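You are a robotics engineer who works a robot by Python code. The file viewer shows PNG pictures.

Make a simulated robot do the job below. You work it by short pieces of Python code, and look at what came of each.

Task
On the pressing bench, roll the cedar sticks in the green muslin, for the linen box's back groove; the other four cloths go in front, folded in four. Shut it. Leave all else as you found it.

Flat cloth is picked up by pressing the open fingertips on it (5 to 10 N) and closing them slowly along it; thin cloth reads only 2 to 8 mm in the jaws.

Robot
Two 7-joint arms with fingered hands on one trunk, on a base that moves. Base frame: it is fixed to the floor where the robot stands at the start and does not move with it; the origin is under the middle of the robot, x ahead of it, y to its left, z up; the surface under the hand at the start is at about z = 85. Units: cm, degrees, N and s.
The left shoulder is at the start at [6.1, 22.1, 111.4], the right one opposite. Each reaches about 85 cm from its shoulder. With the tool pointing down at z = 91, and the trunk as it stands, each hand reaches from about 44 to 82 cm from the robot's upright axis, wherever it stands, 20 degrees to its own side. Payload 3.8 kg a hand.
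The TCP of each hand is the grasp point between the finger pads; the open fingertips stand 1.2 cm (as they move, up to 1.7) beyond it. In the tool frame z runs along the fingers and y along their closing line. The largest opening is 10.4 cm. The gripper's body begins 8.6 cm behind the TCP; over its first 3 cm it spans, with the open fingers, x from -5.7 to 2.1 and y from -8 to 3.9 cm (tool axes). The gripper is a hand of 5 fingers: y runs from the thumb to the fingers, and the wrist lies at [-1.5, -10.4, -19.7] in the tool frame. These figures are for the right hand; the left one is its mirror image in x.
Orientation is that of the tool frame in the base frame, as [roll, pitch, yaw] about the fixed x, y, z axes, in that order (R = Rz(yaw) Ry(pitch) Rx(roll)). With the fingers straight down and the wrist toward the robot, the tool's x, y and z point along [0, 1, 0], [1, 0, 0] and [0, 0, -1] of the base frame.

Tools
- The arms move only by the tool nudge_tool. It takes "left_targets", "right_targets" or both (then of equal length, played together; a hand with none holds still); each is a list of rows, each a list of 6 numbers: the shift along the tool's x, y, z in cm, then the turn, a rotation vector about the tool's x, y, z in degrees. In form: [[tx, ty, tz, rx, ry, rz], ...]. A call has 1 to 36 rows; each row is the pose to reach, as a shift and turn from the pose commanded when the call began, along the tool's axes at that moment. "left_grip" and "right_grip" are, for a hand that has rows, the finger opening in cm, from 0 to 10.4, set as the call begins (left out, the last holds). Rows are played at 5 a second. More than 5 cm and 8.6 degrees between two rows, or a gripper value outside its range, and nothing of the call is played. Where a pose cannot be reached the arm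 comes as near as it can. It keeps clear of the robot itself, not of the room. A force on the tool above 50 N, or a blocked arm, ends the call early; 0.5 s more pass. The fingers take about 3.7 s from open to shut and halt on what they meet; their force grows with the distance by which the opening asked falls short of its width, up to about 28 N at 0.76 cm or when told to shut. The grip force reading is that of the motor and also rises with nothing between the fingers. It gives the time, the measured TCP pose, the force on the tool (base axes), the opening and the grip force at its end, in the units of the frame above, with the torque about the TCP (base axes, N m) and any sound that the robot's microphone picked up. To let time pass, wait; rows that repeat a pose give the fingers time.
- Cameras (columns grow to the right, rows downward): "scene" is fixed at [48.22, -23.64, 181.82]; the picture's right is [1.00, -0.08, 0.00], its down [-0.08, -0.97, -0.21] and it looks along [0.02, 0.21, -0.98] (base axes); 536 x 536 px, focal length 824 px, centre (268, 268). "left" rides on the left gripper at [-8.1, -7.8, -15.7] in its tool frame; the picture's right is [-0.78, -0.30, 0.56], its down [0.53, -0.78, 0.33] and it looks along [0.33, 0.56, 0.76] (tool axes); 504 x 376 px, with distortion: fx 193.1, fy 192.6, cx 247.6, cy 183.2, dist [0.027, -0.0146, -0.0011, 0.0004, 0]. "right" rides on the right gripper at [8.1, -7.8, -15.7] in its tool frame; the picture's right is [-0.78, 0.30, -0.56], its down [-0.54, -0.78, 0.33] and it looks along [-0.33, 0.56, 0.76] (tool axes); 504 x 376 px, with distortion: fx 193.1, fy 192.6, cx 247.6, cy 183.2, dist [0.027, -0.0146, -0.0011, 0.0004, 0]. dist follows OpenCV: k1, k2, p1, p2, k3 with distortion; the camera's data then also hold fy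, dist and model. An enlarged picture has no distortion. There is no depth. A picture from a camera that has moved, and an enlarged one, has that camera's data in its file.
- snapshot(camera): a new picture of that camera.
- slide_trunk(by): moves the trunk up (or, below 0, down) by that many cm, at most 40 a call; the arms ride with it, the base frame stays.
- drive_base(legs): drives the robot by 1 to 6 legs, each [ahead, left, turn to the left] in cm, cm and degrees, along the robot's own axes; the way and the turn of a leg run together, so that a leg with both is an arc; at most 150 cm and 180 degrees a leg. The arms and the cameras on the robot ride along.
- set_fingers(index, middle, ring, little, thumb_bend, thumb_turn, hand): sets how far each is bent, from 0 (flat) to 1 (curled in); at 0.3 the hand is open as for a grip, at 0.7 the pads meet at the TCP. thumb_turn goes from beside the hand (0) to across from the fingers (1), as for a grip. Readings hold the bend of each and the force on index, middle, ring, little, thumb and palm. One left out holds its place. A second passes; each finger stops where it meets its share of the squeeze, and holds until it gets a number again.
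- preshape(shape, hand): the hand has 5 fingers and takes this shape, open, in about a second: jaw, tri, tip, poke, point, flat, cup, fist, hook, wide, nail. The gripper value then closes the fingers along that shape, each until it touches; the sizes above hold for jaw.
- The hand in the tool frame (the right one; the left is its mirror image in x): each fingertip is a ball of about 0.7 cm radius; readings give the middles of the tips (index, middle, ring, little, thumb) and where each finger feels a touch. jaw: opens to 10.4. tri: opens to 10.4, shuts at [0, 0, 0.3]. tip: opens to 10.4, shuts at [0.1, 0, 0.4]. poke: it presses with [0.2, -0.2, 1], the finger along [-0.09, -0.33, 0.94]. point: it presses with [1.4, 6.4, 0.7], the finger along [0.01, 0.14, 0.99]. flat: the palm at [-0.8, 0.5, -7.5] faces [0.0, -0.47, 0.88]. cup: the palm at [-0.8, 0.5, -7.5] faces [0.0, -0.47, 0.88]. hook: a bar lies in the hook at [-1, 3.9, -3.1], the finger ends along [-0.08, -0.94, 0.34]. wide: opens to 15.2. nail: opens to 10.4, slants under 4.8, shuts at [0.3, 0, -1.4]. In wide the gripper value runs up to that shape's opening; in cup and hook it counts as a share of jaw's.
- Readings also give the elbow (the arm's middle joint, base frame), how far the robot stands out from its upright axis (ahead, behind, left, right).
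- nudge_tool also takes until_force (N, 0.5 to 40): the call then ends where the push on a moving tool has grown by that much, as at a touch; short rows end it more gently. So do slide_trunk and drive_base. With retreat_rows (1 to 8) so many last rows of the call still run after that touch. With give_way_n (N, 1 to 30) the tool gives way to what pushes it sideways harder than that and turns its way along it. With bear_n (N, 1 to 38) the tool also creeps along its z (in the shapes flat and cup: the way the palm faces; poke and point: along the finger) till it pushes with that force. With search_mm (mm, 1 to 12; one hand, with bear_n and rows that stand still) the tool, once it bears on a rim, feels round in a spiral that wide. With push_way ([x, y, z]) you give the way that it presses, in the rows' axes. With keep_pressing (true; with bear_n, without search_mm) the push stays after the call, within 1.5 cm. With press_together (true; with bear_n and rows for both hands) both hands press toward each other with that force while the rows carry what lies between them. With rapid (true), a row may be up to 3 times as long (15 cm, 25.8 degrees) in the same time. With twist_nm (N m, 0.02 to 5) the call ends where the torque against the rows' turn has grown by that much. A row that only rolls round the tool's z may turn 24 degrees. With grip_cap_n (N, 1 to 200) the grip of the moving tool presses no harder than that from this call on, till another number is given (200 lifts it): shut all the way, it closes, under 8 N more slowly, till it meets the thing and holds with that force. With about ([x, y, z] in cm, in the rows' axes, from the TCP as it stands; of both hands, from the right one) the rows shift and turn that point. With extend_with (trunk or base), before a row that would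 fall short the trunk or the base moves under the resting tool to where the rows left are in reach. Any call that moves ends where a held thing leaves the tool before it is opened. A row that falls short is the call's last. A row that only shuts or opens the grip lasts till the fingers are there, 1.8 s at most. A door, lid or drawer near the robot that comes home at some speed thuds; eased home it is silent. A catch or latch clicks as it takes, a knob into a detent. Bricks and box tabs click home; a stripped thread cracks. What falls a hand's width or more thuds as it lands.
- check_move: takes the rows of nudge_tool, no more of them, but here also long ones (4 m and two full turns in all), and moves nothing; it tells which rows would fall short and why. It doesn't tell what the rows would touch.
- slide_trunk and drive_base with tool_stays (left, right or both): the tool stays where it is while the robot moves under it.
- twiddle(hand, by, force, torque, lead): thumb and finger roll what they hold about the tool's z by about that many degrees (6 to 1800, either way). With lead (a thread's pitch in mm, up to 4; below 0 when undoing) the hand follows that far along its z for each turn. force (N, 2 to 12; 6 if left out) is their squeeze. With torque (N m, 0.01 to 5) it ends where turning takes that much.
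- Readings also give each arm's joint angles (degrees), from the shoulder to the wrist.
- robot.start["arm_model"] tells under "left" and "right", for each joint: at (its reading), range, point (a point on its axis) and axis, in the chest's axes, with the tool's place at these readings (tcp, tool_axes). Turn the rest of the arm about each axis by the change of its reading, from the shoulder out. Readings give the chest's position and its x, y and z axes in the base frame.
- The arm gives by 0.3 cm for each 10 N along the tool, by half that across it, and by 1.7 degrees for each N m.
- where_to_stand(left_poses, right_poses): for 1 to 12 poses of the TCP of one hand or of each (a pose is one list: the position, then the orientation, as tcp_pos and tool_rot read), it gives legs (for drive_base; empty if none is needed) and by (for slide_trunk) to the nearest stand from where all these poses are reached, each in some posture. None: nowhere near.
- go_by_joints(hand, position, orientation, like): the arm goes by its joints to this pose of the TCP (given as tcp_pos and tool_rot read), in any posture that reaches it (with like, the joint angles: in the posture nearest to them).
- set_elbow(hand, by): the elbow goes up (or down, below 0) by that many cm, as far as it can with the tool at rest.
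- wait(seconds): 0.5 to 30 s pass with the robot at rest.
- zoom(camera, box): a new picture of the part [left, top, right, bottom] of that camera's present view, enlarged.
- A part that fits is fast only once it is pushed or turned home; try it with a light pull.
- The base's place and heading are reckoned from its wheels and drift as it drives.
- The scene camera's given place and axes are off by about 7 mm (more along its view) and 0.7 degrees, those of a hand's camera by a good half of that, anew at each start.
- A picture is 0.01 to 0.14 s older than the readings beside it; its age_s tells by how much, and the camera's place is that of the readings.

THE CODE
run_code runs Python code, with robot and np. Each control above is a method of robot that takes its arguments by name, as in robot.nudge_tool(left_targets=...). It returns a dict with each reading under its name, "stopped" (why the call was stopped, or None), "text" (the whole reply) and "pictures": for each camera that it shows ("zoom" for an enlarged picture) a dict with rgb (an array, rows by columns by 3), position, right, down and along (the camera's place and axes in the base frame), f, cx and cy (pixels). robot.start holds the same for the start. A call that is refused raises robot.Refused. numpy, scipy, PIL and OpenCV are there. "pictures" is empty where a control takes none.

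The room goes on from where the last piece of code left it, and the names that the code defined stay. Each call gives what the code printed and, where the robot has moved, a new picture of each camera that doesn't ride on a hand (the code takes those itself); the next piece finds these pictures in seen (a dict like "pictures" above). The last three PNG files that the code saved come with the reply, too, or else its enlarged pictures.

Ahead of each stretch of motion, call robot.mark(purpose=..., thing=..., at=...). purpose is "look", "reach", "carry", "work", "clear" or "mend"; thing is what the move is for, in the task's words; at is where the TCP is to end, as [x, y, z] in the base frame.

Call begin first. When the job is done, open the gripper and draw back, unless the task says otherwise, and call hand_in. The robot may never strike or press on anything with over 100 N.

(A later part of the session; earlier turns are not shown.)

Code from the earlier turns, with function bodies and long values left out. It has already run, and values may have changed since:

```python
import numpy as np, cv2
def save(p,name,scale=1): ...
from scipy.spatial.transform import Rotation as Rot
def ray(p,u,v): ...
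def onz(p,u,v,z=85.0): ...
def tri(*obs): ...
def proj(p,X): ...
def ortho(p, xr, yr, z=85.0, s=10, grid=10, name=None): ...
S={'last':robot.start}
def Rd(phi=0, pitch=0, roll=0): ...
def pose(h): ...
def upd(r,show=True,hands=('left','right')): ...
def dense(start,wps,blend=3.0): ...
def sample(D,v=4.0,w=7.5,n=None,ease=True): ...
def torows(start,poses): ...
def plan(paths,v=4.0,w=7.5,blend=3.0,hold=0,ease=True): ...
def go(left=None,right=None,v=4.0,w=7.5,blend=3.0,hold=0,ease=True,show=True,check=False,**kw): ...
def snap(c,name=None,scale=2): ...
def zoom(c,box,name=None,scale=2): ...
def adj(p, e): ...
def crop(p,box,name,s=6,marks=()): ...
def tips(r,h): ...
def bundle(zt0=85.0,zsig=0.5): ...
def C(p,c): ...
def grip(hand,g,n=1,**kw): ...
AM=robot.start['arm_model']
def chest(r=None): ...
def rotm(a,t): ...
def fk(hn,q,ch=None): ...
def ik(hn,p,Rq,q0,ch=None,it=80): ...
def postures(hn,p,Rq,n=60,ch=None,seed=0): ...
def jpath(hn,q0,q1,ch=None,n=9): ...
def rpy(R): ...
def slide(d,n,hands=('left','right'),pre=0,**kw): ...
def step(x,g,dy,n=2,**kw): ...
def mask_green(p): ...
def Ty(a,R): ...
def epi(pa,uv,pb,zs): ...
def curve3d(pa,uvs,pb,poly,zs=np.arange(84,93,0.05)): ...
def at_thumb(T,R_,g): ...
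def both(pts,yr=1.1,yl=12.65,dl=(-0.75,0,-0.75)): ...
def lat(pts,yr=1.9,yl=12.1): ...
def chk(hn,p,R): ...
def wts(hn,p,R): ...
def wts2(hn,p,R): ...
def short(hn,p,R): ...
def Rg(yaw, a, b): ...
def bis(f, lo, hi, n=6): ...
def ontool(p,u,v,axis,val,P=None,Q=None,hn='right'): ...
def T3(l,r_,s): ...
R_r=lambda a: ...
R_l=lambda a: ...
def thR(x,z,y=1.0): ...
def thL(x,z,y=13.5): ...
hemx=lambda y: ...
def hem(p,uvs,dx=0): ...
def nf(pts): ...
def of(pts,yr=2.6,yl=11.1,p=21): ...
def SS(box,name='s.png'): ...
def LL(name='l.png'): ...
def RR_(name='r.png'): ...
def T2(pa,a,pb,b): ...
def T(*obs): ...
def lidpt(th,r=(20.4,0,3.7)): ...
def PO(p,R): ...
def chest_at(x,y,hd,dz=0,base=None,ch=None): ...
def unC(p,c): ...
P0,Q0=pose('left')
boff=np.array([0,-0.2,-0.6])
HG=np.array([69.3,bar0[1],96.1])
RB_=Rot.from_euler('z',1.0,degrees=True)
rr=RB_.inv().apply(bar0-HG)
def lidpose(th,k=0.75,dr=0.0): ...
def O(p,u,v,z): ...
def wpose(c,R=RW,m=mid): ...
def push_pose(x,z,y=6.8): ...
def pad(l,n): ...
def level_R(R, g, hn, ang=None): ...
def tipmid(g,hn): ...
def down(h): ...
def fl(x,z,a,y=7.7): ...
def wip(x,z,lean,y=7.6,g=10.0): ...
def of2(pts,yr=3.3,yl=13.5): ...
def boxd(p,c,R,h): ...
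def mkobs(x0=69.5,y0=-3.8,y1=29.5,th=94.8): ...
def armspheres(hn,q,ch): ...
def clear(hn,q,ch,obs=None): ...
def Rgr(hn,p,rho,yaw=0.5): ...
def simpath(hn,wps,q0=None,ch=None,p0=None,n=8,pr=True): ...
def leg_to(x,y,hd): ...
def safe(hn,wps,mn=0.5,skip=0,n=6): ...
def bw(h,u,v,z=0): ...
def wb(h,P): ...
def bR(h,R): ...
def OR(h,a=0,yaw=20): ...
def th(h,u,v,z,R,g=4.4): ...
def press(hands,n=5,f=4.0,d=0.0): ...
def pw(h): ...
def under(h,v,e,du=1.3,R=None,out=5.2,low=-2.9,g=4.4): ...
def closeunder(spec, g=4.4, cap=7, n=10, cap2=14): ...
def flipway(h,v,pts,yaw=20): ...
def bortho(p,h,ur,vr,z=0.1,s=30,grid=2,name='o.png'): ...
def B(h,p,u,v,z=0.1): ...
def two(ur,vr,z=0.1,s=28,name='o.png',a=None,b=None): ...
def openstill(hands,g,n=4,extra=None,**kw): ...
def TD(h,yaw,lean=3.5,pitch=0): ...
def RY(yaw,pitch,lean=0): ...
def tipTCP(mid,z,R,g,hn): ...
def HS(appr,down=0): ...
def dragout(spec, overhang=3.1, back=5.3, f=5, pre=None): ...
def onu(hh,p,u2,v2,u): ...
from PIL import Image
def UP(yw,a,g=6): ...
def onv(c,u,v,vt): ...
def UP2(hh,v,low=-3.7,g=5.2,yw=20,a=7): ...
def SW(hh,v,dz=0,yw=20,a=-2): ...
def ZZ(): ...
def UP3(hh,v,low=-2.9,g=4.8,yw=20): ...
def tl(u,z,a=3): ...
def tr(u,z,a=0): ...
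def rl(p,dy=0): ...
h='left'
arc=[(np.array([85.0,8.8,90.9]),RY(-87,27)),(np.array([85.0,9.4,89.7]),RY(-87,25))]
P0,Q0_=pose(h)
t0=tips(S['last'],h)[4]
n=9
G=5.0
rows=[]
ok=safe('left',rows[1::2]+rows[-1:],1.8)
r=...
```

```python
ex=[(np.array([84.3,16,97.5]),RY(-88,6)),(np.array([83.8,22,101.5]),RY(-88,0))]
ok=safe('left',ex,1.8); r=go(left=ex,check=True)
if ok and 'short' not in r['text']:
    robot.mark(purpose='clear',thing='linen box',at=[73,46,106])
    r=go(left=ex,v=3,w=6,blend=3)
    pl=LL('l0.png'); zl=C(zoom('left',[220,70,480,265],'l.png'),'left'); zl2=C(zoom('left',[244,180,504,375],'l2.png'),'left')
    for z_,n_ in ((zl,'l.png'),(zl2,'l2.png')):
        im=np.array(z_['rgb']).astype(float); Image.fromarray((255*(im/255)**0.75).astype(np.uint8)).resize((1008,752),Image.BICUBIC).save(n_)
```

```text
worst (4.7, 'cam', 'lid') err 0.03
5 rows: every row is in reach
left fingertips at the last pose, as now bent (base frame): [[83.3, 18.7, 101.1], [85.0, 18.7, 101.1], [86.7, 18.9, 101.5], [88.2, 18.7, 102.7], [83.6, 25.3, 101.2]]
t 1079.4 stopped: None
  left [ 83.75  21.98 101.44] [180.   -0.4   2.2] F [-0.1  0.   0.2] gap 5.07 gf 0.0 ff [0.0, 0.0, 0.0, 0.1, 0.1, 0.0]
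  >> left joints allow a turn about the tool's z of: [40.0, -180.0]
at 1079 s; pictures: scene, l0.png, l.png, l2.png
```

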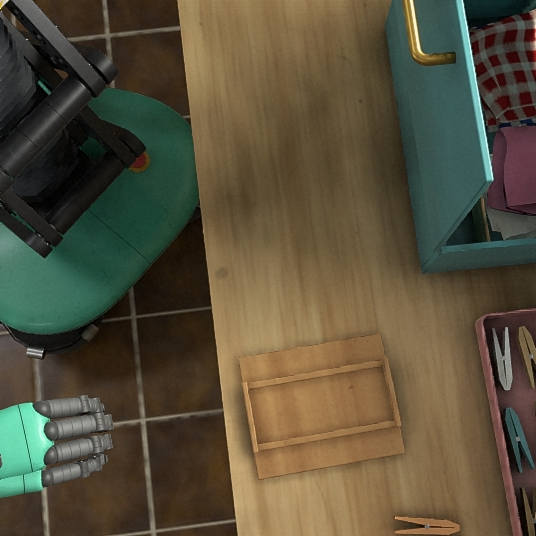

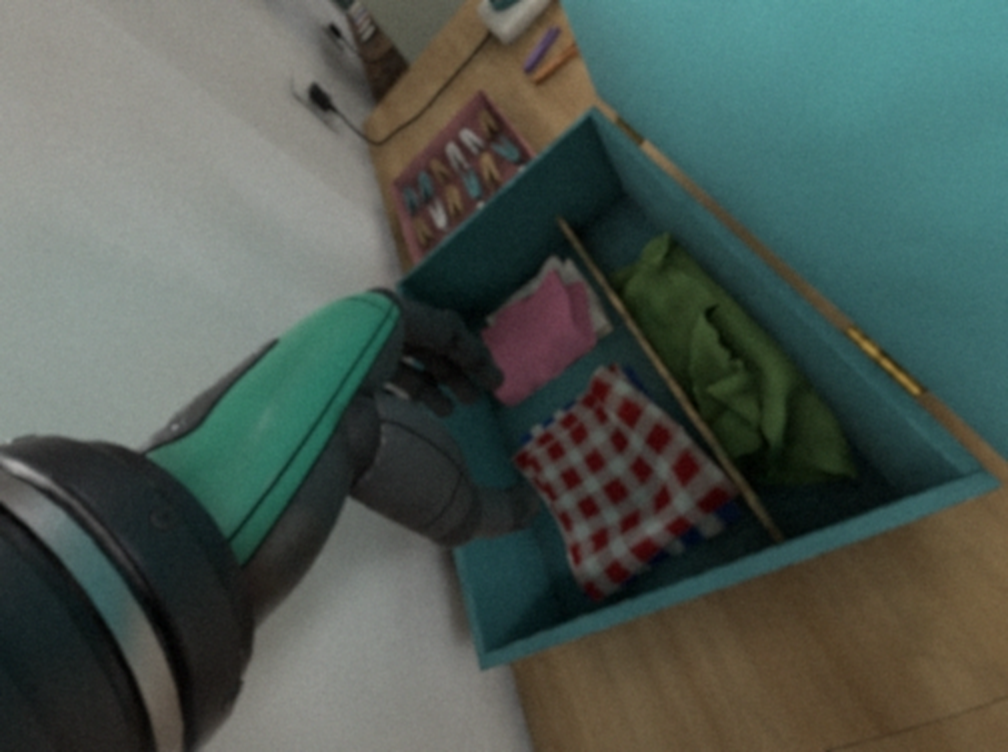

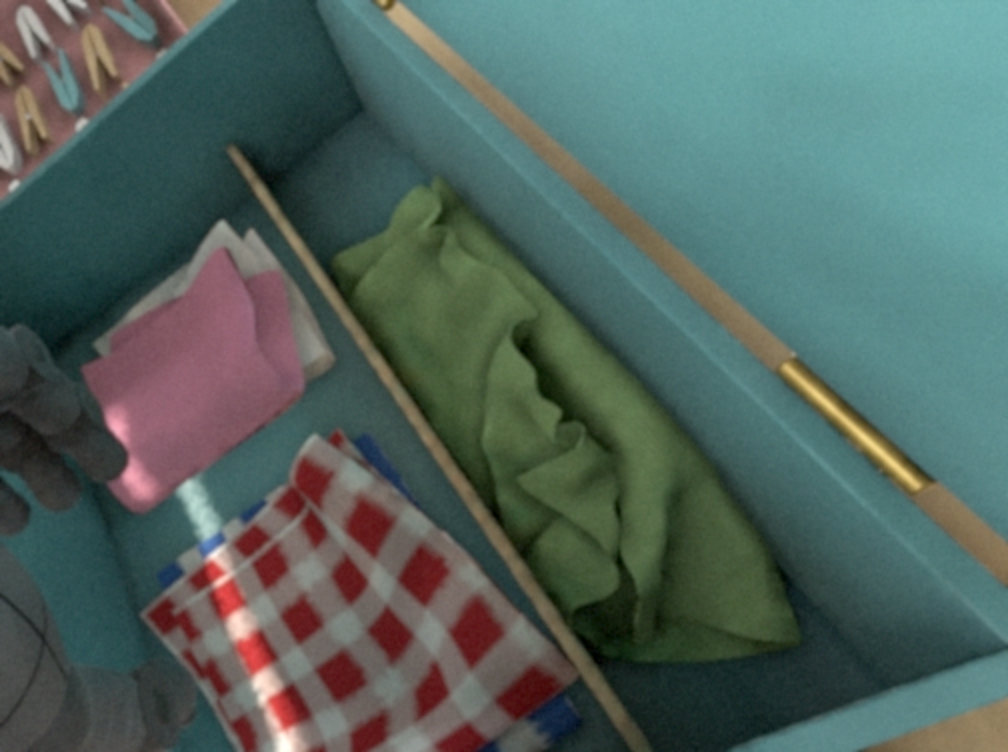

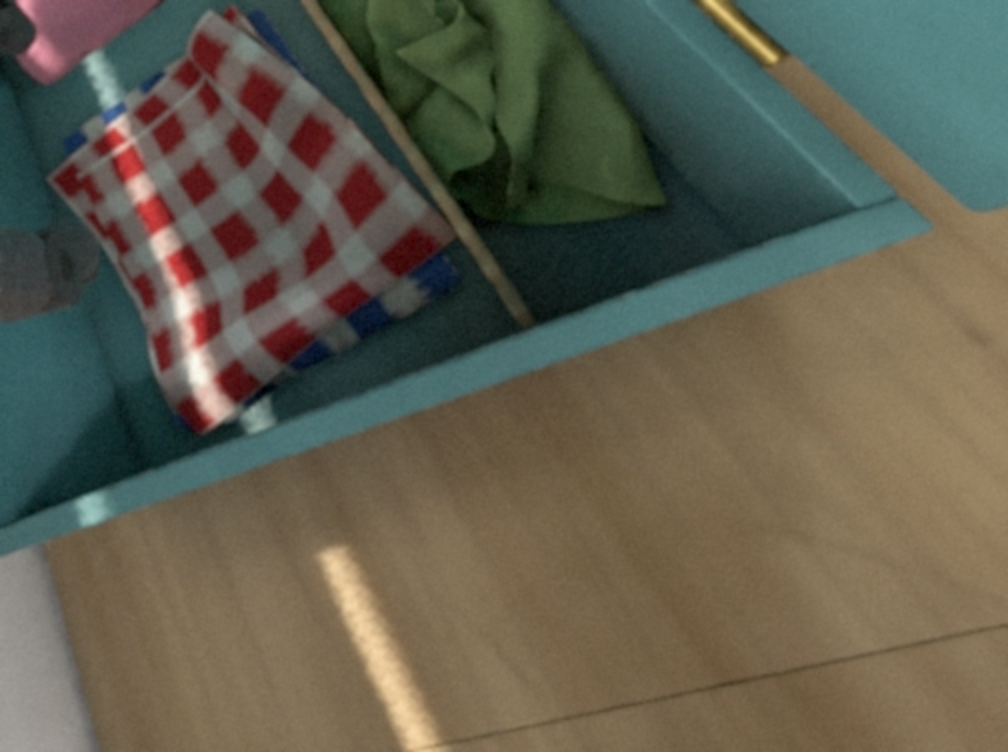

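```python
for nm,(a,b) in dict(nl=(1001,484),nr=(596,106),fl=(481,670),fr=(395,287)).items(): print(nm,O(pl,a,b,95.35))
print('HG',HG,'RB_',RB_.as_euler('xyz',degrees=True),'rr',rr,'boff',boff,'Q0',Q0.as_euler('xyz',degrees=True))
for t_ in (95,80,60,40,20,0):
    try: p_,R_=lidpose(t_); print(t_,np.round(p_,1),R_.as_euler('xyz',degrees=True).round(1))
    except Exception as e: print(e)
print(S['last']['robot x, y, heading'],S['last'].get('trunk travel'),pose('right')[0],pose('right')[1].as_euler('xyz',degrees=True))
print({k:v for k,v in S['last'].items() if 'stands' in k or 'chest' in k or 'trunk' in k})
```

```text
nl [68.15 30.17 95.35]
nr [69.74 -2.81 95.35]
fl [92.29 31.3  95.35]
fr [93.81 -1.13 95.35]
HG [69.3  12.35 96.5 ] RB_ [0. 0. 1.] rr [21.24 -0.37  3.55] boff [ 0.  -0.2 -0.6] Q0 [150.3   0.5  92. ]
95 [ 64.5  11.9 117.7] [79.   2.1 90.2]
80 [ 70.1  12.  118.2] [90.3  2.  90.6]
60 [ 77.5  12.1 116.7] [105.3   1.8  91.1]
40 [ 83.9  12.2 112.7] [120.3   1.4  91.5]
20 [ 88.6  12.3 106.8] [135.3   1.   91.8]
0 [91.  12.4 99.6] [150.3   0.5  92. ]
[13.85, 31.37, -43.0] None [ 31.23 -18.59  97.98] [154.9   0.5 102.4]
{'trunk travel left (down, up)': [-26.2, 19.4], 'stands out': [64.0, 35.0, 55.0, 45.0], 'chest position': [13.56, 31.0, 119.01], 'chest axes': [[0.7254, -0.6809, -0.1005], [0.6844, 0.7291, 0.0], [0.0733, -0.0688, 0.9949]]}
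at 1079 s; pictures: none, as the robot has not moved
```

```python
RB_=Rot.from_euler('z',2.7,degrees=True); HG=np.array([69.2,13.6,96.5]); Q0=Rot.from_euler('z',2.7,degrees=True)*Rd(0,29.7)
print(Q0.as_euler('xyz',degrees=True))
def Ty2(a,R): return RB_*Rot.from_euler('y',-a,degrees=True)*RB_.inv()*R
def lidpose(th,k=0.75,dr=0.0):
    R=Ty2(k*th,Q0); b=HG+RB_.apply(Rot.from_euler('y',-th,degrees=True).apply(rr*(1+dr/np.linalg.norm(rr))))
    return (b-R.apply(boff),R)
LP=[lidpose(t_) for t_ in (95,80,60,40,20,0)]
pre=(LP[0][0]-LP[0][1].apply([0,0,7]),LP[0][1])
ps=[list(map(float,np.r_[p_,R_.as_euler('xyz',degrees=True)])) for p_,R_ in [pre]+LP]
print(np.round(ps,1))
print(robot.where_to_stand(left_poses=ps)['text'])
b=np.array(S['last']['robot x, y, heading']); c0,A0=chest()
def chest_at(x,y,hd,dz=0):
    Rz=Rot.from_euler('z',hd-b[2],degrees=True).as_matrix(); return (np.array([x,y,0])+Rz@(c0-[b[0],b[1],0])+[0,0,dz],Rz@A0)
ex2=[(np.array([82.5,24.5,107]),RY(-84,15)),(np.array([78,38.5,108]),RY(-58,28)),(np.array([71,44,108]),RY(-32,34))]
q=simpath('left',ex2)
for st in ((12,13,0),(10,18,-8)):
    print(st); qq=q
    for s in np.linspace(0,1,9)[1:]:
        ch=chest_at(*(b*(1-s)+np.array(st)*s)); qq,e=ik('left',*ex2[-1],qq,ch)
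    print(qq.round(),e)
    simpath('left',[(np.array([60,36,112]),RY(-14,62)),(np.array([56,20,115.5]),RY(-2,90)),pre]+LP,q0=qq,ch=ch,p0=ex2[-1])
print(AM['left']['range'])
```

```text
[150.3   0.   92.7]
[[ 57.5  12.7 116.3  79.    0.   92.7]
 [ 64.4  13.  117.7  79.    0.   92.7]
 [ 70.   13.3 118.2  90.3  -0.   92.7]
 [ 77.4  13.6 116.7 105.3  -0.   92.7]
 [ 83.8  13.9 112.7 120.3  -0.   92.7]
 [ 88.5  14.1 106.8 135.3   0.   92.7]
 [ 90.9  14.3  99.6 150.3   0.   92.7]]
legs: []
by: 0.0
[ 82.5  24.5 107. ] [ 83.  80. -67.  80. 122. -61. -48.] 0.02 [ 57.  60. 118.] (5.1, 'cam', 'lid')
[ 78.   38.5 108. ] [ 82. 120. -79. 113. 138. -30. -47.] 0.0 [ 41.  72. 122.] (14.0, 'cam', 'lid')
[ 71  44 108] [ 69. 147. -81. 141. 164.   4. -63.] 0.8 [ 29.  72. 129.] (17.1, 'cam', 'lid')
(12, 13, 0)
[-31. 104.  29. 100. 156. -17. -60.] 0.019216400385503412
[ 60  36 112] [ 31. 104. -44. 144. 134.  44. -48.] 0.04 [ 16.  64. 124.] (18.3, 'flange', 'lid')
[ 56.   20.  115.5] [ 16.  36. -49. 139.  94.  57. -95.] 0.0 [22. 50. 95.] (15.2, 'fore', 'bench')
[ 57.5  12.7 116.3] [ 26.  20. -59. 121.  76.  62. -92.] 0.0 [27. 42. 93.] (10.5, 'fore', 'bench')
[ 64.4  13.  117.7] [ 33.  17. -54. 111.  80.  58. -87.] 0.01 [31. 41. 94.] (7.4, 'flange', 'handle')
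[ 70.   13.3 118.2] [ 36.  11. -47. 108.  97.  50. -99.] 0.02 [32. 38. 95.] (2.4, 'flange', 'handle')
[ 77.4  13.6 116.7] [  43.    5.  -40.   99.  120.   47. -114.] 0.0 [36. 35. 97.] (-1.3, 'flange', 'lid')
[ 83.8  13.9 112.7] [  51.    1.  -36.   84.  139.   48. -124.] 0.03 [ 39.  33. 100.] (-3.8, 'adapt', 'lid')
[ 88.5  14.1 106.8] [  59.   -3.  -34.   67.  153.   48. -131.] 0.0 [ 41.  32. 103.] (-3.3, 'wrist', 'lid')
[90.9 14.3 99.6] [  68.   -8.  -31.   44.  164.   46. -137.] 0.0 [ 43.  29. 107.] (-2.5, 'fore', 'lid')
(10, 18, -8)
[ -1. 106.  -4. 107. 158.  -9. -58.] 0.0002916547614014461
[ 60  36 112] [ 10. 112. -28. 144. 135.  57. -42.] 1.71 [ 23.  66. 128.] (17.4, 'flange', 'lid')
[ 56.   20.  115.5] [-66. 142.  47. 139. 137. 115. -71.] 2.14 [ 43.  52. 124.] (15.8, 'flange', 'handle')
[ 57.5  12.7 116.3] [-66. 147.  49. 133. 133. 115. -75.] 6.78 [ 44.  49. 125.] (13.5, 'flange', 'handle')
[ 64.4  13.  117.7] [-66. 147.  49. 125. 137. 115. -68.] 7.46 [ 44.  49. 125.] (9.4, 'flange', 'handle')
[ 70.   13.3 118.2] [-66. 147.  58. 116. 151.  94. -66.] 4.51 [ 44.  49. 125.] (1.9, 'flange', 'handle')
[ 77.4  13.6 116.7] [-66. 147.  61. 105. 164.  78. -64.] 4.32 [ 44.  49. 125.] (-2.0, 'flange', 'handle')
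[ 83.8  13.9 112.7] [-66. 147.  56.  94. 164.  60. -54.] 6.81 [ 44.  49. 125.] (-2.8, 'adapt', 'lid')
[ 88.5  14.1 106.8] [-66. 147.  51.  86. 164.  41. -44.] 10.07 [ 44.  49. 125.] (-1.4, 'adapt', 'lid')
[90.9 14.3 99.6] [-66. 147.  45.  81. 164.  26. -33.] 13.25 [ 44.  49. 125.] (-2.5, 'cam', 'lid')
[[-66.0, 170.0], [-23.0, 147.0], [-147.0, 147.0], [2.0, 144.0], [-164.0, 164.0], [-115.0, 115.0], [-172.0, 172.0]]
at 1079 s; pictures: scene
```

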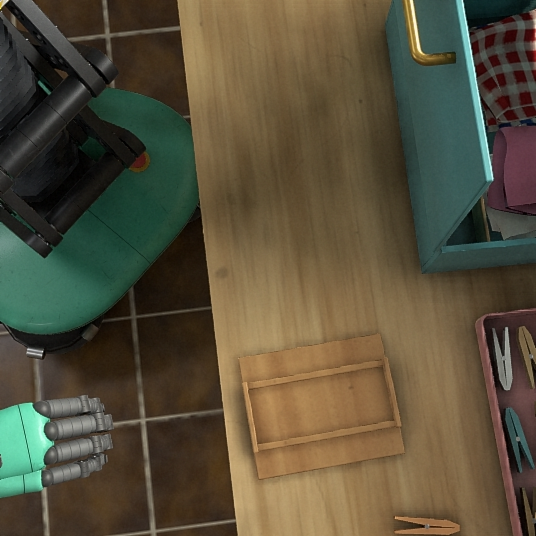

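```python
ex2=[(np.array([82.5,26,107]),RY(-84,15)),(np.array([78,38.5,108]),RY(-58,28)),(np.array([73,46,106]),RY(-32,30))]
ok=safe('left',ex2,1.8); r=go(left=ex2,check=True)
if ok and 'short' not in r['text']:
    r=go(left=ex2,v=3.5,w=7,blend=4)
    if not r['stopped']:
        robot.mark(purpose='reach',thing="linen box: lid's handle",at=[64.5,13,117.6])
        leg=leg_to(11.5,13.5,0); print(leg)
        r=upd(robot.drive_base(legs=[leg]))
        print(S['last']['robot x, y, heading'])
pl=LL('l.png'); pr=RR_()
```

```text
worst (4.6, 'cam', 'lid') err 0.03
11 rows: every row is in reach
left fingertips at the last pose, as now bent (base frame): [[75.3, 43.9, 107.4], [76.3, 45.3, 107.4], [77.0, 46.9, 107.7], [77.4, 48.4, 108.9], [70.8, 47.5, 104.3]]
t 1082.3 stopped: None
  left [ 73.16  46.01 106.14] [150.3  -0.2  57.6] F [-0.1 -0.3  0.1] gap 5.07 gf 0.0 ff [0.0, 0.0, 0.0, 0.1, 0.0, 0.1]
  >> left joints allow a turn about the tool's z of: [190.0, 0.0]
[4.466992459944142, -17.90509219827379, 43.0]
t 1084.8 stopped: None
  left [ 44.21  64.74 106.1 ] [150.3  -0.2 100.8] F [0.  0.4 0. ] gap 5.07 gf 0.1 ff [0.1, 0.0, 0.1, 0.0, 0.0, 0.0]
  right [ 57.88 -11.04  98.03] [154.9   0.6 145.7] F [0.3 0.5 0. ] gap 4.34 gf 0.1 ff [0.0, 0.0, 0.0, 0.1, 0.0, 0.0]
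[11.07, 12.96, 0.0]
at 1085 s; pictures: scene, l.png, r.png
```

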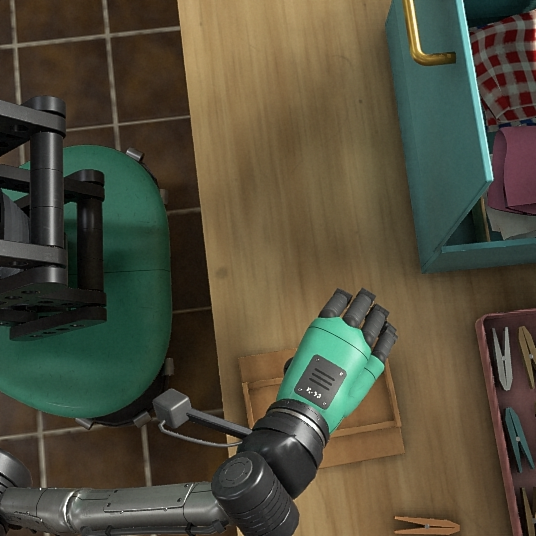

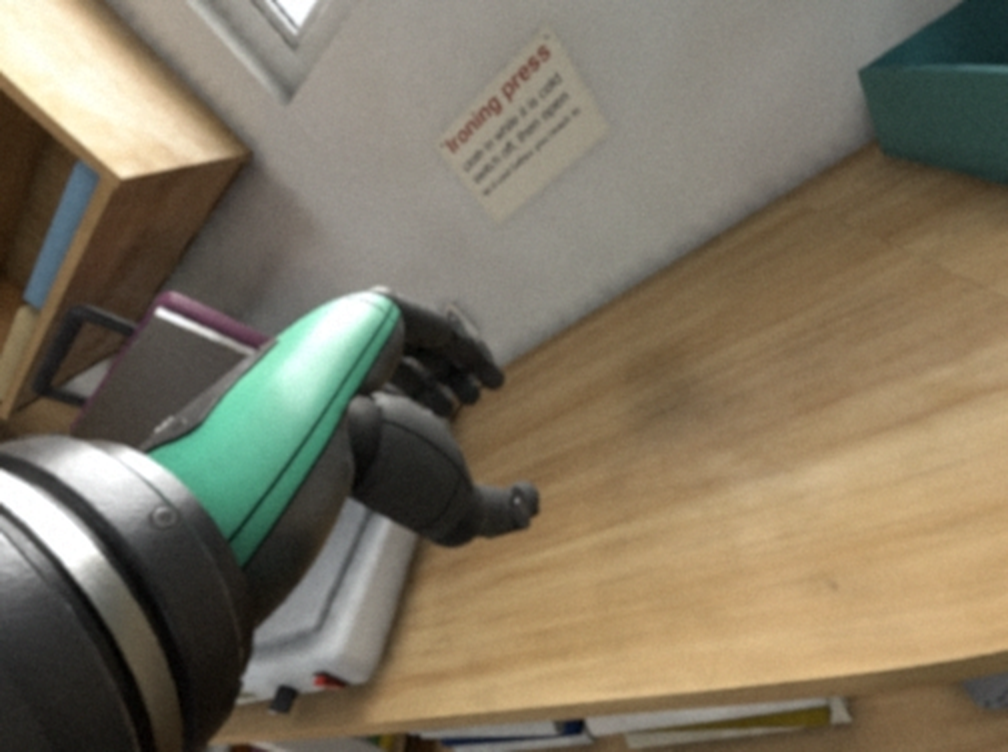

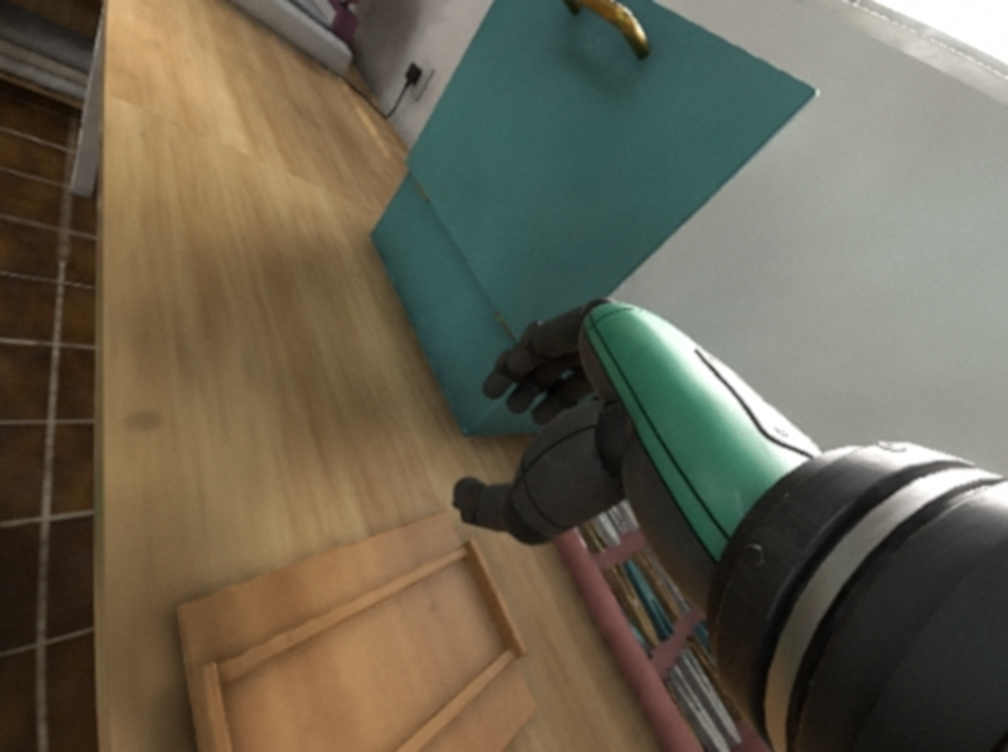

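```python
pr0=pr
print('nr',O(pr,465,435,84.9),'nl',O(pr,371,237,84.9))
zr0=C(zoom('right',[250,0,430,135],'r.png'),'right')
sc=SS([380,0,536,280],'s.png')
h='right'
def lidR(th,k=0.75,dr=0.0,dy=0.0):
    p_,R_=lidpose(th,k,dr); return (p_+RB_.apply([0,dy,0]),R_)
LP=[lidR(t_,dy=1.2) for t_ in (95,80,60,40,20,0)]
pre=(LP[0][0]-LP[0][1].apply([0,0,6]),LP[0][1])
way=[(np.array([56.5,0,108]),RY(28,62)),pre]
simpath('right',way+LP)
r=go(right=way+LP,check=True)
```

```text
nr [71.54 -2.62 84.9 ] nl [69.84 29.64 84.9 ]
[ 56.5   0.  108. ] [ -9.   0.   6. 144.  55. -42. -39.] 0.0 [ 10. -10.  90.] (18.1, 'fore', 'bench')
[ 58.4  13.9 116.5] [  4.  -3. -37. 118.  39.  32. -64.] 0.0 [16. -6. 90.] (12.4, 'fore', 'bench')
[ 64.3  14.2 117.7] [ 14.  -6. -32. 108.  41.  30. -61.] 0.01 [22. -4. 91.] (7.3, 'flange', 'handle')
[ 70.   14.5 118.2] [ 16. -22. -22. 105.  46.  12. -72.] 0.0 [22.  3. 93.] (2.4, 'flange', 'handle')
[ 77.3  14.8 116.7] [  31.  -21.  -19.   95.  116.   20. -136.] 0.0 [29.  2. 95.] (-1.4, 'flange', 'lid')
[ 83.7  15.1 112.7] [  44.  -19.  -17.   79.  135.   31. -146.] 0.02 [34.  1. 99.] (-3.9, 'adapt', 'lid')
[ 88.4  15.3 106.8] [  57.  -19.  -13.   59.  145.   36. -149.] 0.0 [ 38.   1. 104.] (-3.4, 'wrist', 'lid')
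[90.8 15.5 99.6] [  73.  -20.   -8.   27.  149.   35. -146.] 0.01 [ 41.   1. 111.] (-2.2, 'fore', 'lid')
24 rows: right hand would fall short: row 11 (row 11: the arm would meet the robot's body; short by 2.7 cm and 8.0 degrees; another posture of the arm reaches the last pose; with extend_with the robot looks for a place from which the rows are in reach)
right fingertips at the last pose, as now bent (base frame): [[93.6, 16.0, 100.7], [93.6, 14.3, 100.7], [93.7, 12.6, 101.0], [93.2, 11.1, 102.2], [88.4, 15.2, 97.9]]
at 1085 s; pictures: scene, r.png, s.png
```

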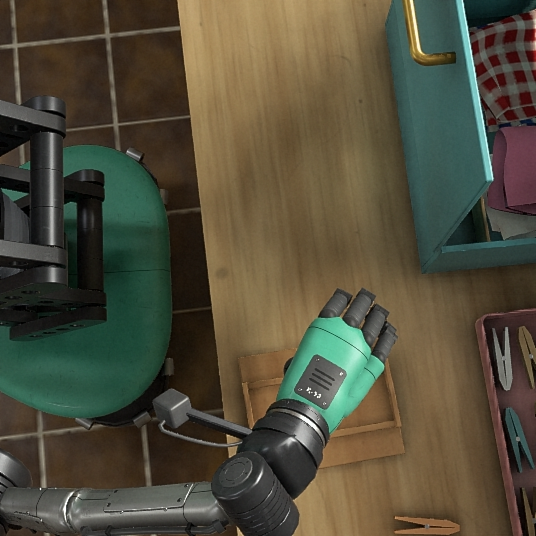

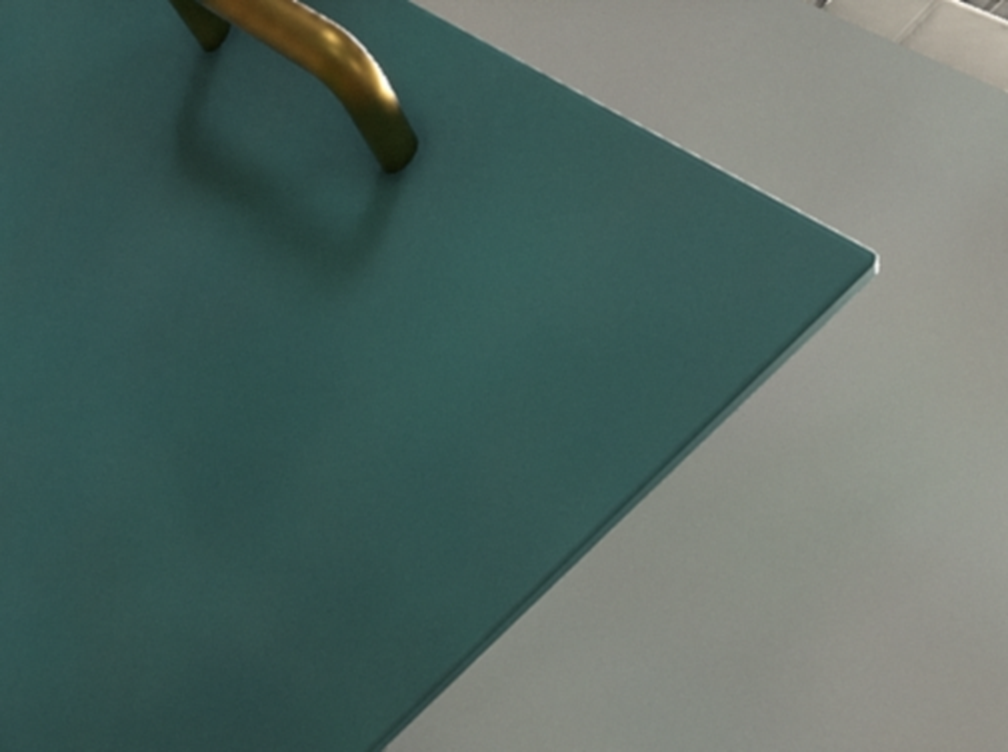

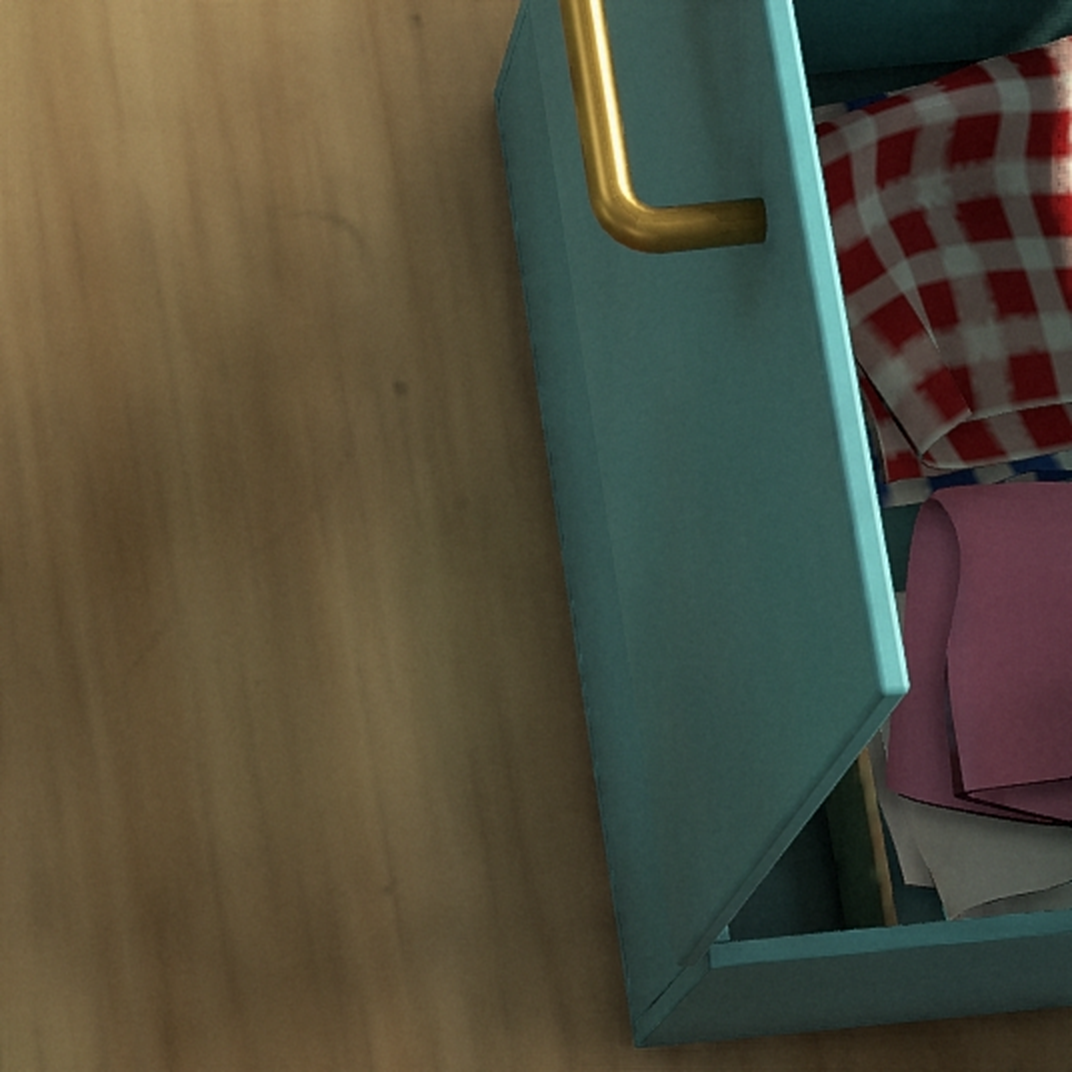

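```python
HG=np.array([70.8,13.6,96.5])
LP=[lidR(t_,dy=1.0) for t_ in (95,80,60,40,20,0)]
pre=(LP[0][0]-LP[0][1].apply([0,0,5.5]),LP[0][1])
print(S['last']['right_joint angles'],S['last']['right_elbow'] if 'right_elbow' in S['last'] else None)
for way in ([pre],[(np.array([59.5,2,110]),RY(35,65)),pre],[(np.array([60,6,113]),RY(30,80)),pre],[(np.array([60,-3,113]),RY(15,75)),pre]):
    r=go(right=way+LP,check=True)
    simpath('right',way+LP[:1])
```

```text
[11.9, 32.6, 15.0, 114.0, 82.8, -80.4, -43.3] [20.49, -25.59, 95.0]
24 rows: right hand would fall short: row 24 (row 24: joint 5 at its end (1 is at the shoulder); short by 1.1 cm and 2.0 degrees; the last pose is in reach with the trunk moved by -5.0 cm; with extend_with the robot looks for a place from which the rows are in reach)
right fingertips at the last pose, as now bent (base frame): [[95.2, 15.8, 100.7], [95.3, 14.1, 100.7], [95.3, 12.4, 101.0], [94.8, 10.9, 102.2], [90.0, 15.0, 97.9]]
[ 60.5  13.7 116.6] [ 10.   1. -38. 115.  49.  35. -68.] 0.0 [20. -8. 90.] (11.1, 'fore', 'bench')
[ 65.9  14.  117.7] [ 19.  -2. -34. 106.  50.  33. -65.] 0.01 [24. -6. 91.] (6.1, 'flange', 'handle')
24 rows: right hand would fall short: row 24 (row 24: joint 5 at its end (1 is at the shoulder); short by 1.1 cm and 2.0 degrees; the last pose is in reach with the trunk moved by -5.0 cm; with extend_with the robot looks for a place from which the rows are in reach)
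right fingertips at the last pose, as now bent (base frame): [[95.2, 15.8, 100.7], [95.3, 14.1, 100.7], [95.3, 12.4, 101.0], [94.8, 10.9, 102.2], [90.0, 15.0, 97.9]]
[ 59.5   2.  110. ] [  1.   3.   5. 136.  63. -44. -41.] 0.0 [ 16. -11.  89.] (14.3, 'flange', 'lid')
[ 60.5  13.7 116.6] [ 10.   0. -37. 115.  48.  34. -68.] 0.0 [20. -8. 90.] (11.1, 'fore', 'bench')
[ 65.9  14.  117.7] [ 19.  -2. -34. 106.  50.  33. -65.] 0.01 [24. -6. 91.] (6.1, 'flange', 'handle')
25 rows: right hand would fall short: row 25 (row 25: joint 5 at its end (1 is at the shoulder); short by 1.0 cm and 2.0 degrees; the last pose is in reach with the trunk moved by -5.0 cm; with extend_with the robot looks for a place from which the rows are in reach)
right fingertips at the last pose, as now bent (base frame): [[95.2, 15.8, 100.7], [95.3, 14.1, 100.7], [95.3, 12.4, 101.0], [94.8, 10.9, 102.2], [90.0, 15.0, 97.9]]
[ 60   6 113] [ -2.  -6.  -4. 133.  73. -28. -65.] 0.02 [14. -6. 90.] (13.8, 'flange', 'lid')
[ 60.5  13.7 116.6] [  -5.  -23.  -21.  119.  143.  -23. -172.] 2.44 [13.  3. 92.] (10.8, 'flange', 'handle')
[ 65.9  14.  117.7] [   7.  -23.  -17.  110.  146.  -21. -172.] 2.6 [18.  3. 92.] (5.7, 'flange', 'handle')
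25 rows: right hand would fall short: row 25 (row 25: joint 5 at its end (1 is at the shoulder); short by 1.1 cm and 2.0 degrees; the last pose is in reach with the trunk moved by -5.0 cm; with extend_with the robot looks for a place from which the rows are in reach)
right fingertips at the last pose, as now bent (base frame): [[95.2, 15.8, 100.7], [95.3, 14.1, 100.7], [95.3, 12.4, 101.0], [94.8, 10.9, 102.2], [90.0, 15.0, 97.9]]
[ 60  -3 113] [ -5.  -7.   4. 141.  51. -27. -46.] 0.01 [12. -6. 90.] (16.0, 'flange', 'lid')
[ 60.5  13.7 116.6] [  7.  -4. -35. 115.  40.  31. -62.] 0.0 [18. -6. 90.] (11.1, 'flange', 'handle')
[ 65.9  14.  117.7] [ 17.  -6. -31. 106.  41.  30. -59.] 0.01 [23. -4. 91.] (6.1, 'flange', 'handle')
at 1085 s; pictures: scene
```

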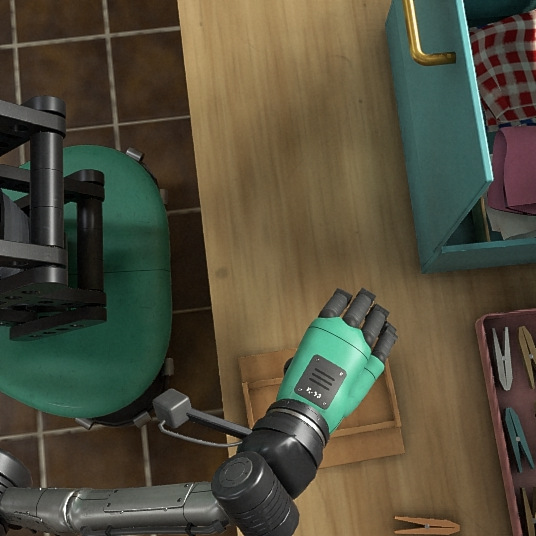

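```python
def lidR(th,p0=36,p95=101,dy=1.0,dr=0.0,yaw=0):
    pit=p0+(p95-p0)*th/95
    R=RB_*Rd(0,pit,0)*Rot.from_euler('y',yaw,degrees=True)
    b=HG+RB_.apply(Rot.from_euler('y',-th,degrees=True).apply(rr*(1+dr/np.linalg.norm(rr)))+[0,dy,0])
    return (b-R.apply(boff),R)
for p0 in (34,37,40):
    LP=[lidR(t_,p0) for t_ in (95,80,60,40,20,10,0,-2)]
    pre=(LP[0][0]-LP[0][1].apply([0,0,5.5]),LP[0][1])
    print(p0); r=go(right=[pre]+LP,check=True)
```

```text
34
24 rows: right hand would fall short: row 24 (row 24: the arm is stretched; short by 0.9 cm and 1.0 degrees; the last pose is in reach with the trunk moved by -15.0 cm; with extend_with the robot looks for a place from which the rows are in reach)
right fingertips at the last pose, as now bent (base frame): [[95.3, 15.8, 100.1], [95.3, 14.1, 100.1], [95.3, 12.4, 100.4], [94.8, 10.9, 101.6], [90.3, 15.0, 97.0]]
37
24 rows: right hand would fall short: row 24 (row 24: joint 5 at its end (1 is at the shoulder); short by 0.4 cm and 0.0 degrees; the last pose is in reach with the trunk moved by -15.0 cm; with extend_with the robot looks for a place from which the rows are in reach)
right fingertips at the last pose, as now bent (base frame): [[95.2, 15.8, 100.3], [95.3, 14.1, 100.3], [95.3, 12.4, 100.6], [94.7, 10.9, 101.7], [90.4, 15.0, 96.9]]
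40
24 rows: every row is in reach
right fingertips at the last pose, as now bent (base frame): [[95.1, 15.8, 100.4], [95.2, 14.1, 100.4], [95.2, 12.4, 100.7], [94.5, 10.9, 101.8], [90.5, 15.0, 96.8]]
at 1085 s; pictures: scene
```

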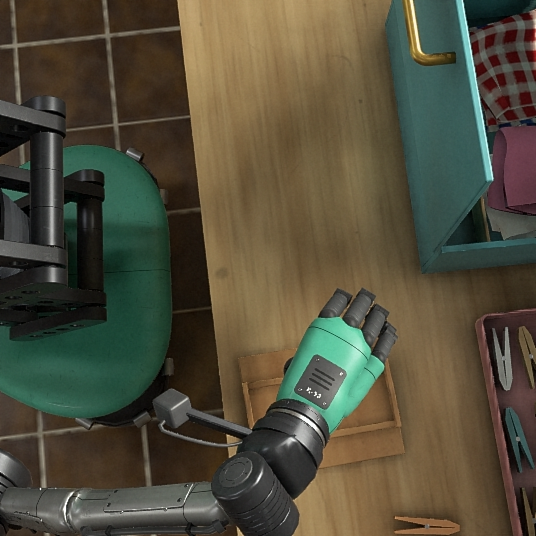

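```python
r=upd(robot.drive_base(legs=[[3.0,0,0]]))
print(S['last']['robot x, y, heading'])
pr0=RR_(); print('nr',O(pr0,465,435,84.9))
zr0=C(zoom('right',[250,0,430,135],'r0.png'),'right')
LP=[lidR(t_,33) for t_ in (95,80,60,40,20,10,0,-2)]
pre=(LP[0][0]-LP[0][1].apply([0,0,4.0]),LP[0][1])
r=go(right=[(np.array([60.5,3,109.5]),RY(26,68)),pre]+LP,check=True)
r=go(right=[pre]+LP,check=True)
OBSB=mkobs(70.5,-3,30.2); simpath('right',[pre]+LP[:1])
```

```text
t 1085.6 stopped: None
  left [ 48.12  64.63 105.91] [150.8  -0.3 100.7] F [ 0.8 -0.2  0. ] gap 5.07 gf 0.0 ff [0.0, 0.0, 0.1, 0.0, 0.0, 0.1]
  right [ 61.75 -11.14  97.63] [155.1   0.1 145.7] F [ 1.   0.4 -0.2] gap 4.34 gf 0.2 ff [0.1, 0.0, 0.0, 0.1, 0.0, 0.0]
[14.52, 12.64, -0.0]
nr [74.67 -3.01 84.9 ]
24 rows: right hand would fall short: row 11 (row 11: the arm would meet the robot's body; short by 2.1 cm and 6.0 degrees; another posture of the arm reaches the last pose; with extend_with the robot looks for a place from which the rows are in reach)
right fingertips at the last pose, as now bent (base frame): [[94.5, 15.9, 100.7], [94.6, 14.2, 100.7], [94.6, 12.5, 101.0], [94.1, 11.0, 102.1], [89.5, 15.1, 97.6]]
24 rows: every row is in reach
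right fingertips at the last pose, as now bent (base frame): [[94.5, 15.9, 100.7], [94.6, 14.2, 100.7], [94.6, 12.5, 101.0], [94.1, 11.0, 102.1], [89.5, 15.1, 97.6]]
[ 62.   13.8 116.9] [  7.   1. -39. 119.  47.  34. -70.] 0.0 [22. -8. 89.] (10.1, 'fore', 'bench')
[ 65.9  14.  117.7] [ 13.  -2. -36. 113.  49.  33. -68.] 0.0 [25. -7. 90.] (7.3, 'flange', 'handle')
at 1086 s; pictures: scene, r.png, r0.png
```

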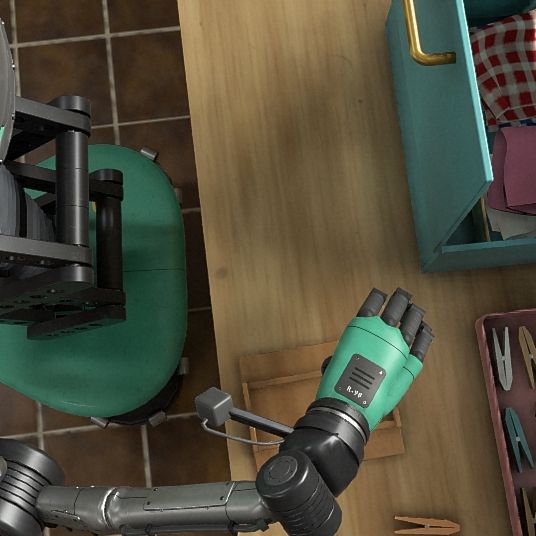

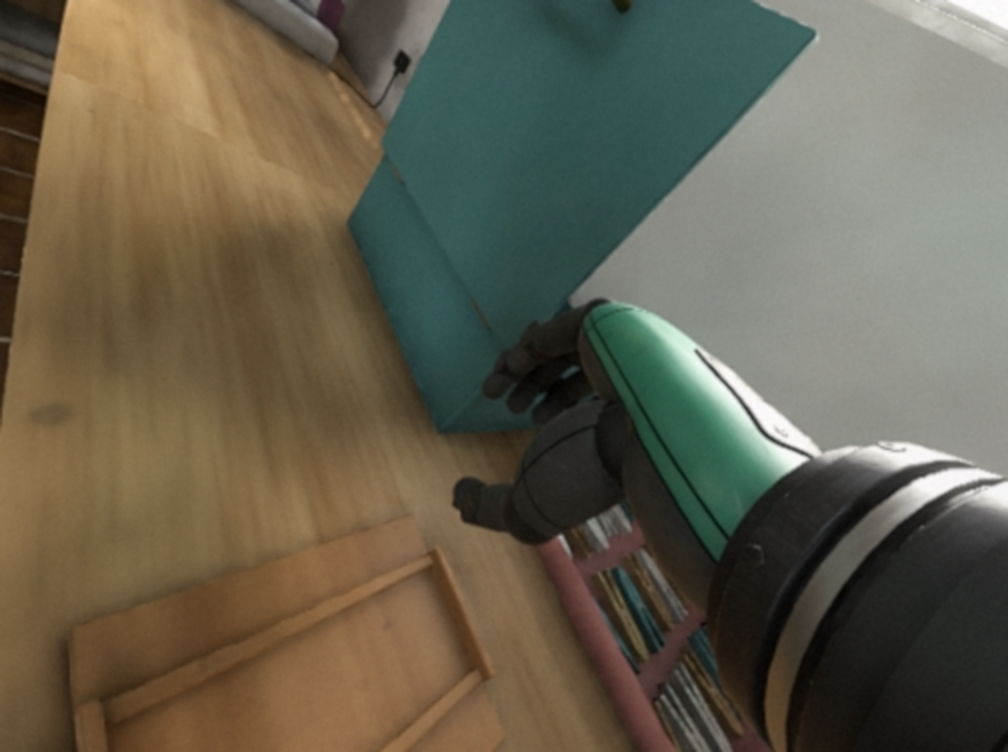

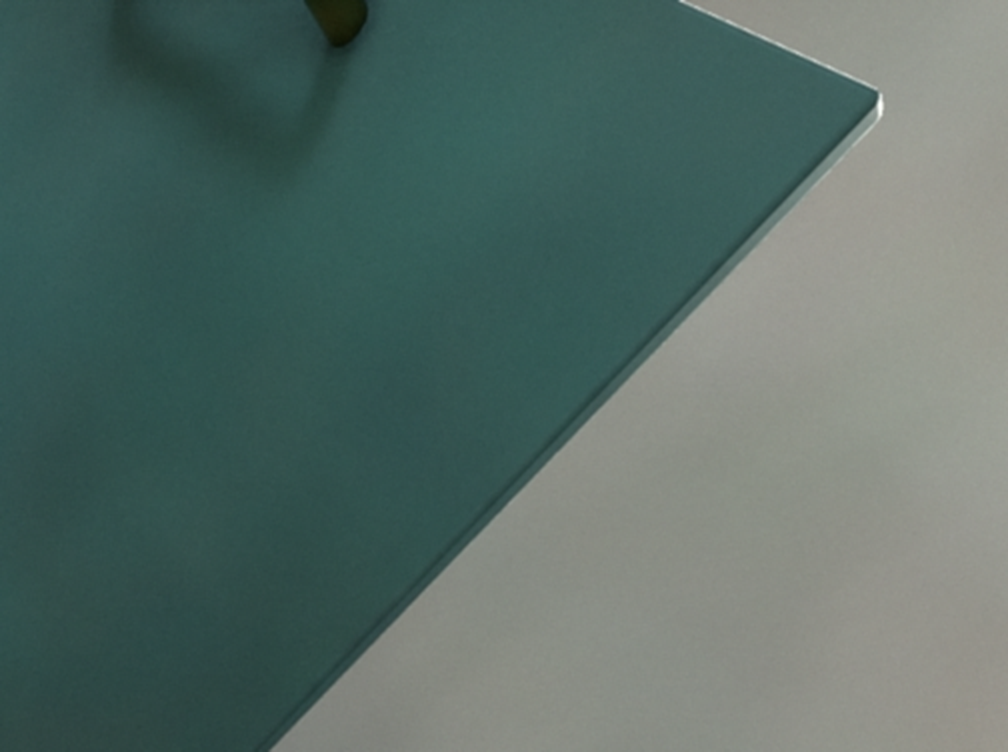

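```python
print('nr',O(pr0,439,431,84.9),'nl',O(pr0,347,223,84.9))
robot.mark(purpose='reach',thing="linen box: lid's handle",at=list(map(float,LP[0][0])))
r=go(right=[pre],v=3.5,w=7.5)
pr=RR_(); zr=C(zoom('right',[150,130,350,280],'r1.png'),'right'); sc=SS([330,0,500,130],'s.png')
print(tips(S['last'],'right').round(1))
```

```text
nr [71.51 -2.52 84.9 ] nl [69.88 29.78 84.9 ]
t 1089.5 stopped: None
  right [ 61.19  13.8  117.2 ] [78.5  0.1 92.7] F [ 0.2  0.4 -0.1] gap 4.37 gf 0.1 ff [0.0, 0.1, 0.1, 0.1, 0.0, 0.1]
  >> right joints allow a turn about the tool's z of: [10.0, -180.0]
[[ 61.   14.4 120.2]
 [ 61.   12.7 120.1]
 [ 60.8  11.  120.2]
 [ 59.7   9.4 120. ]
 [ 62.1  13.8 114.4]]
at 1090 s; pictures: scene, r.png, r1.png, s.png
```

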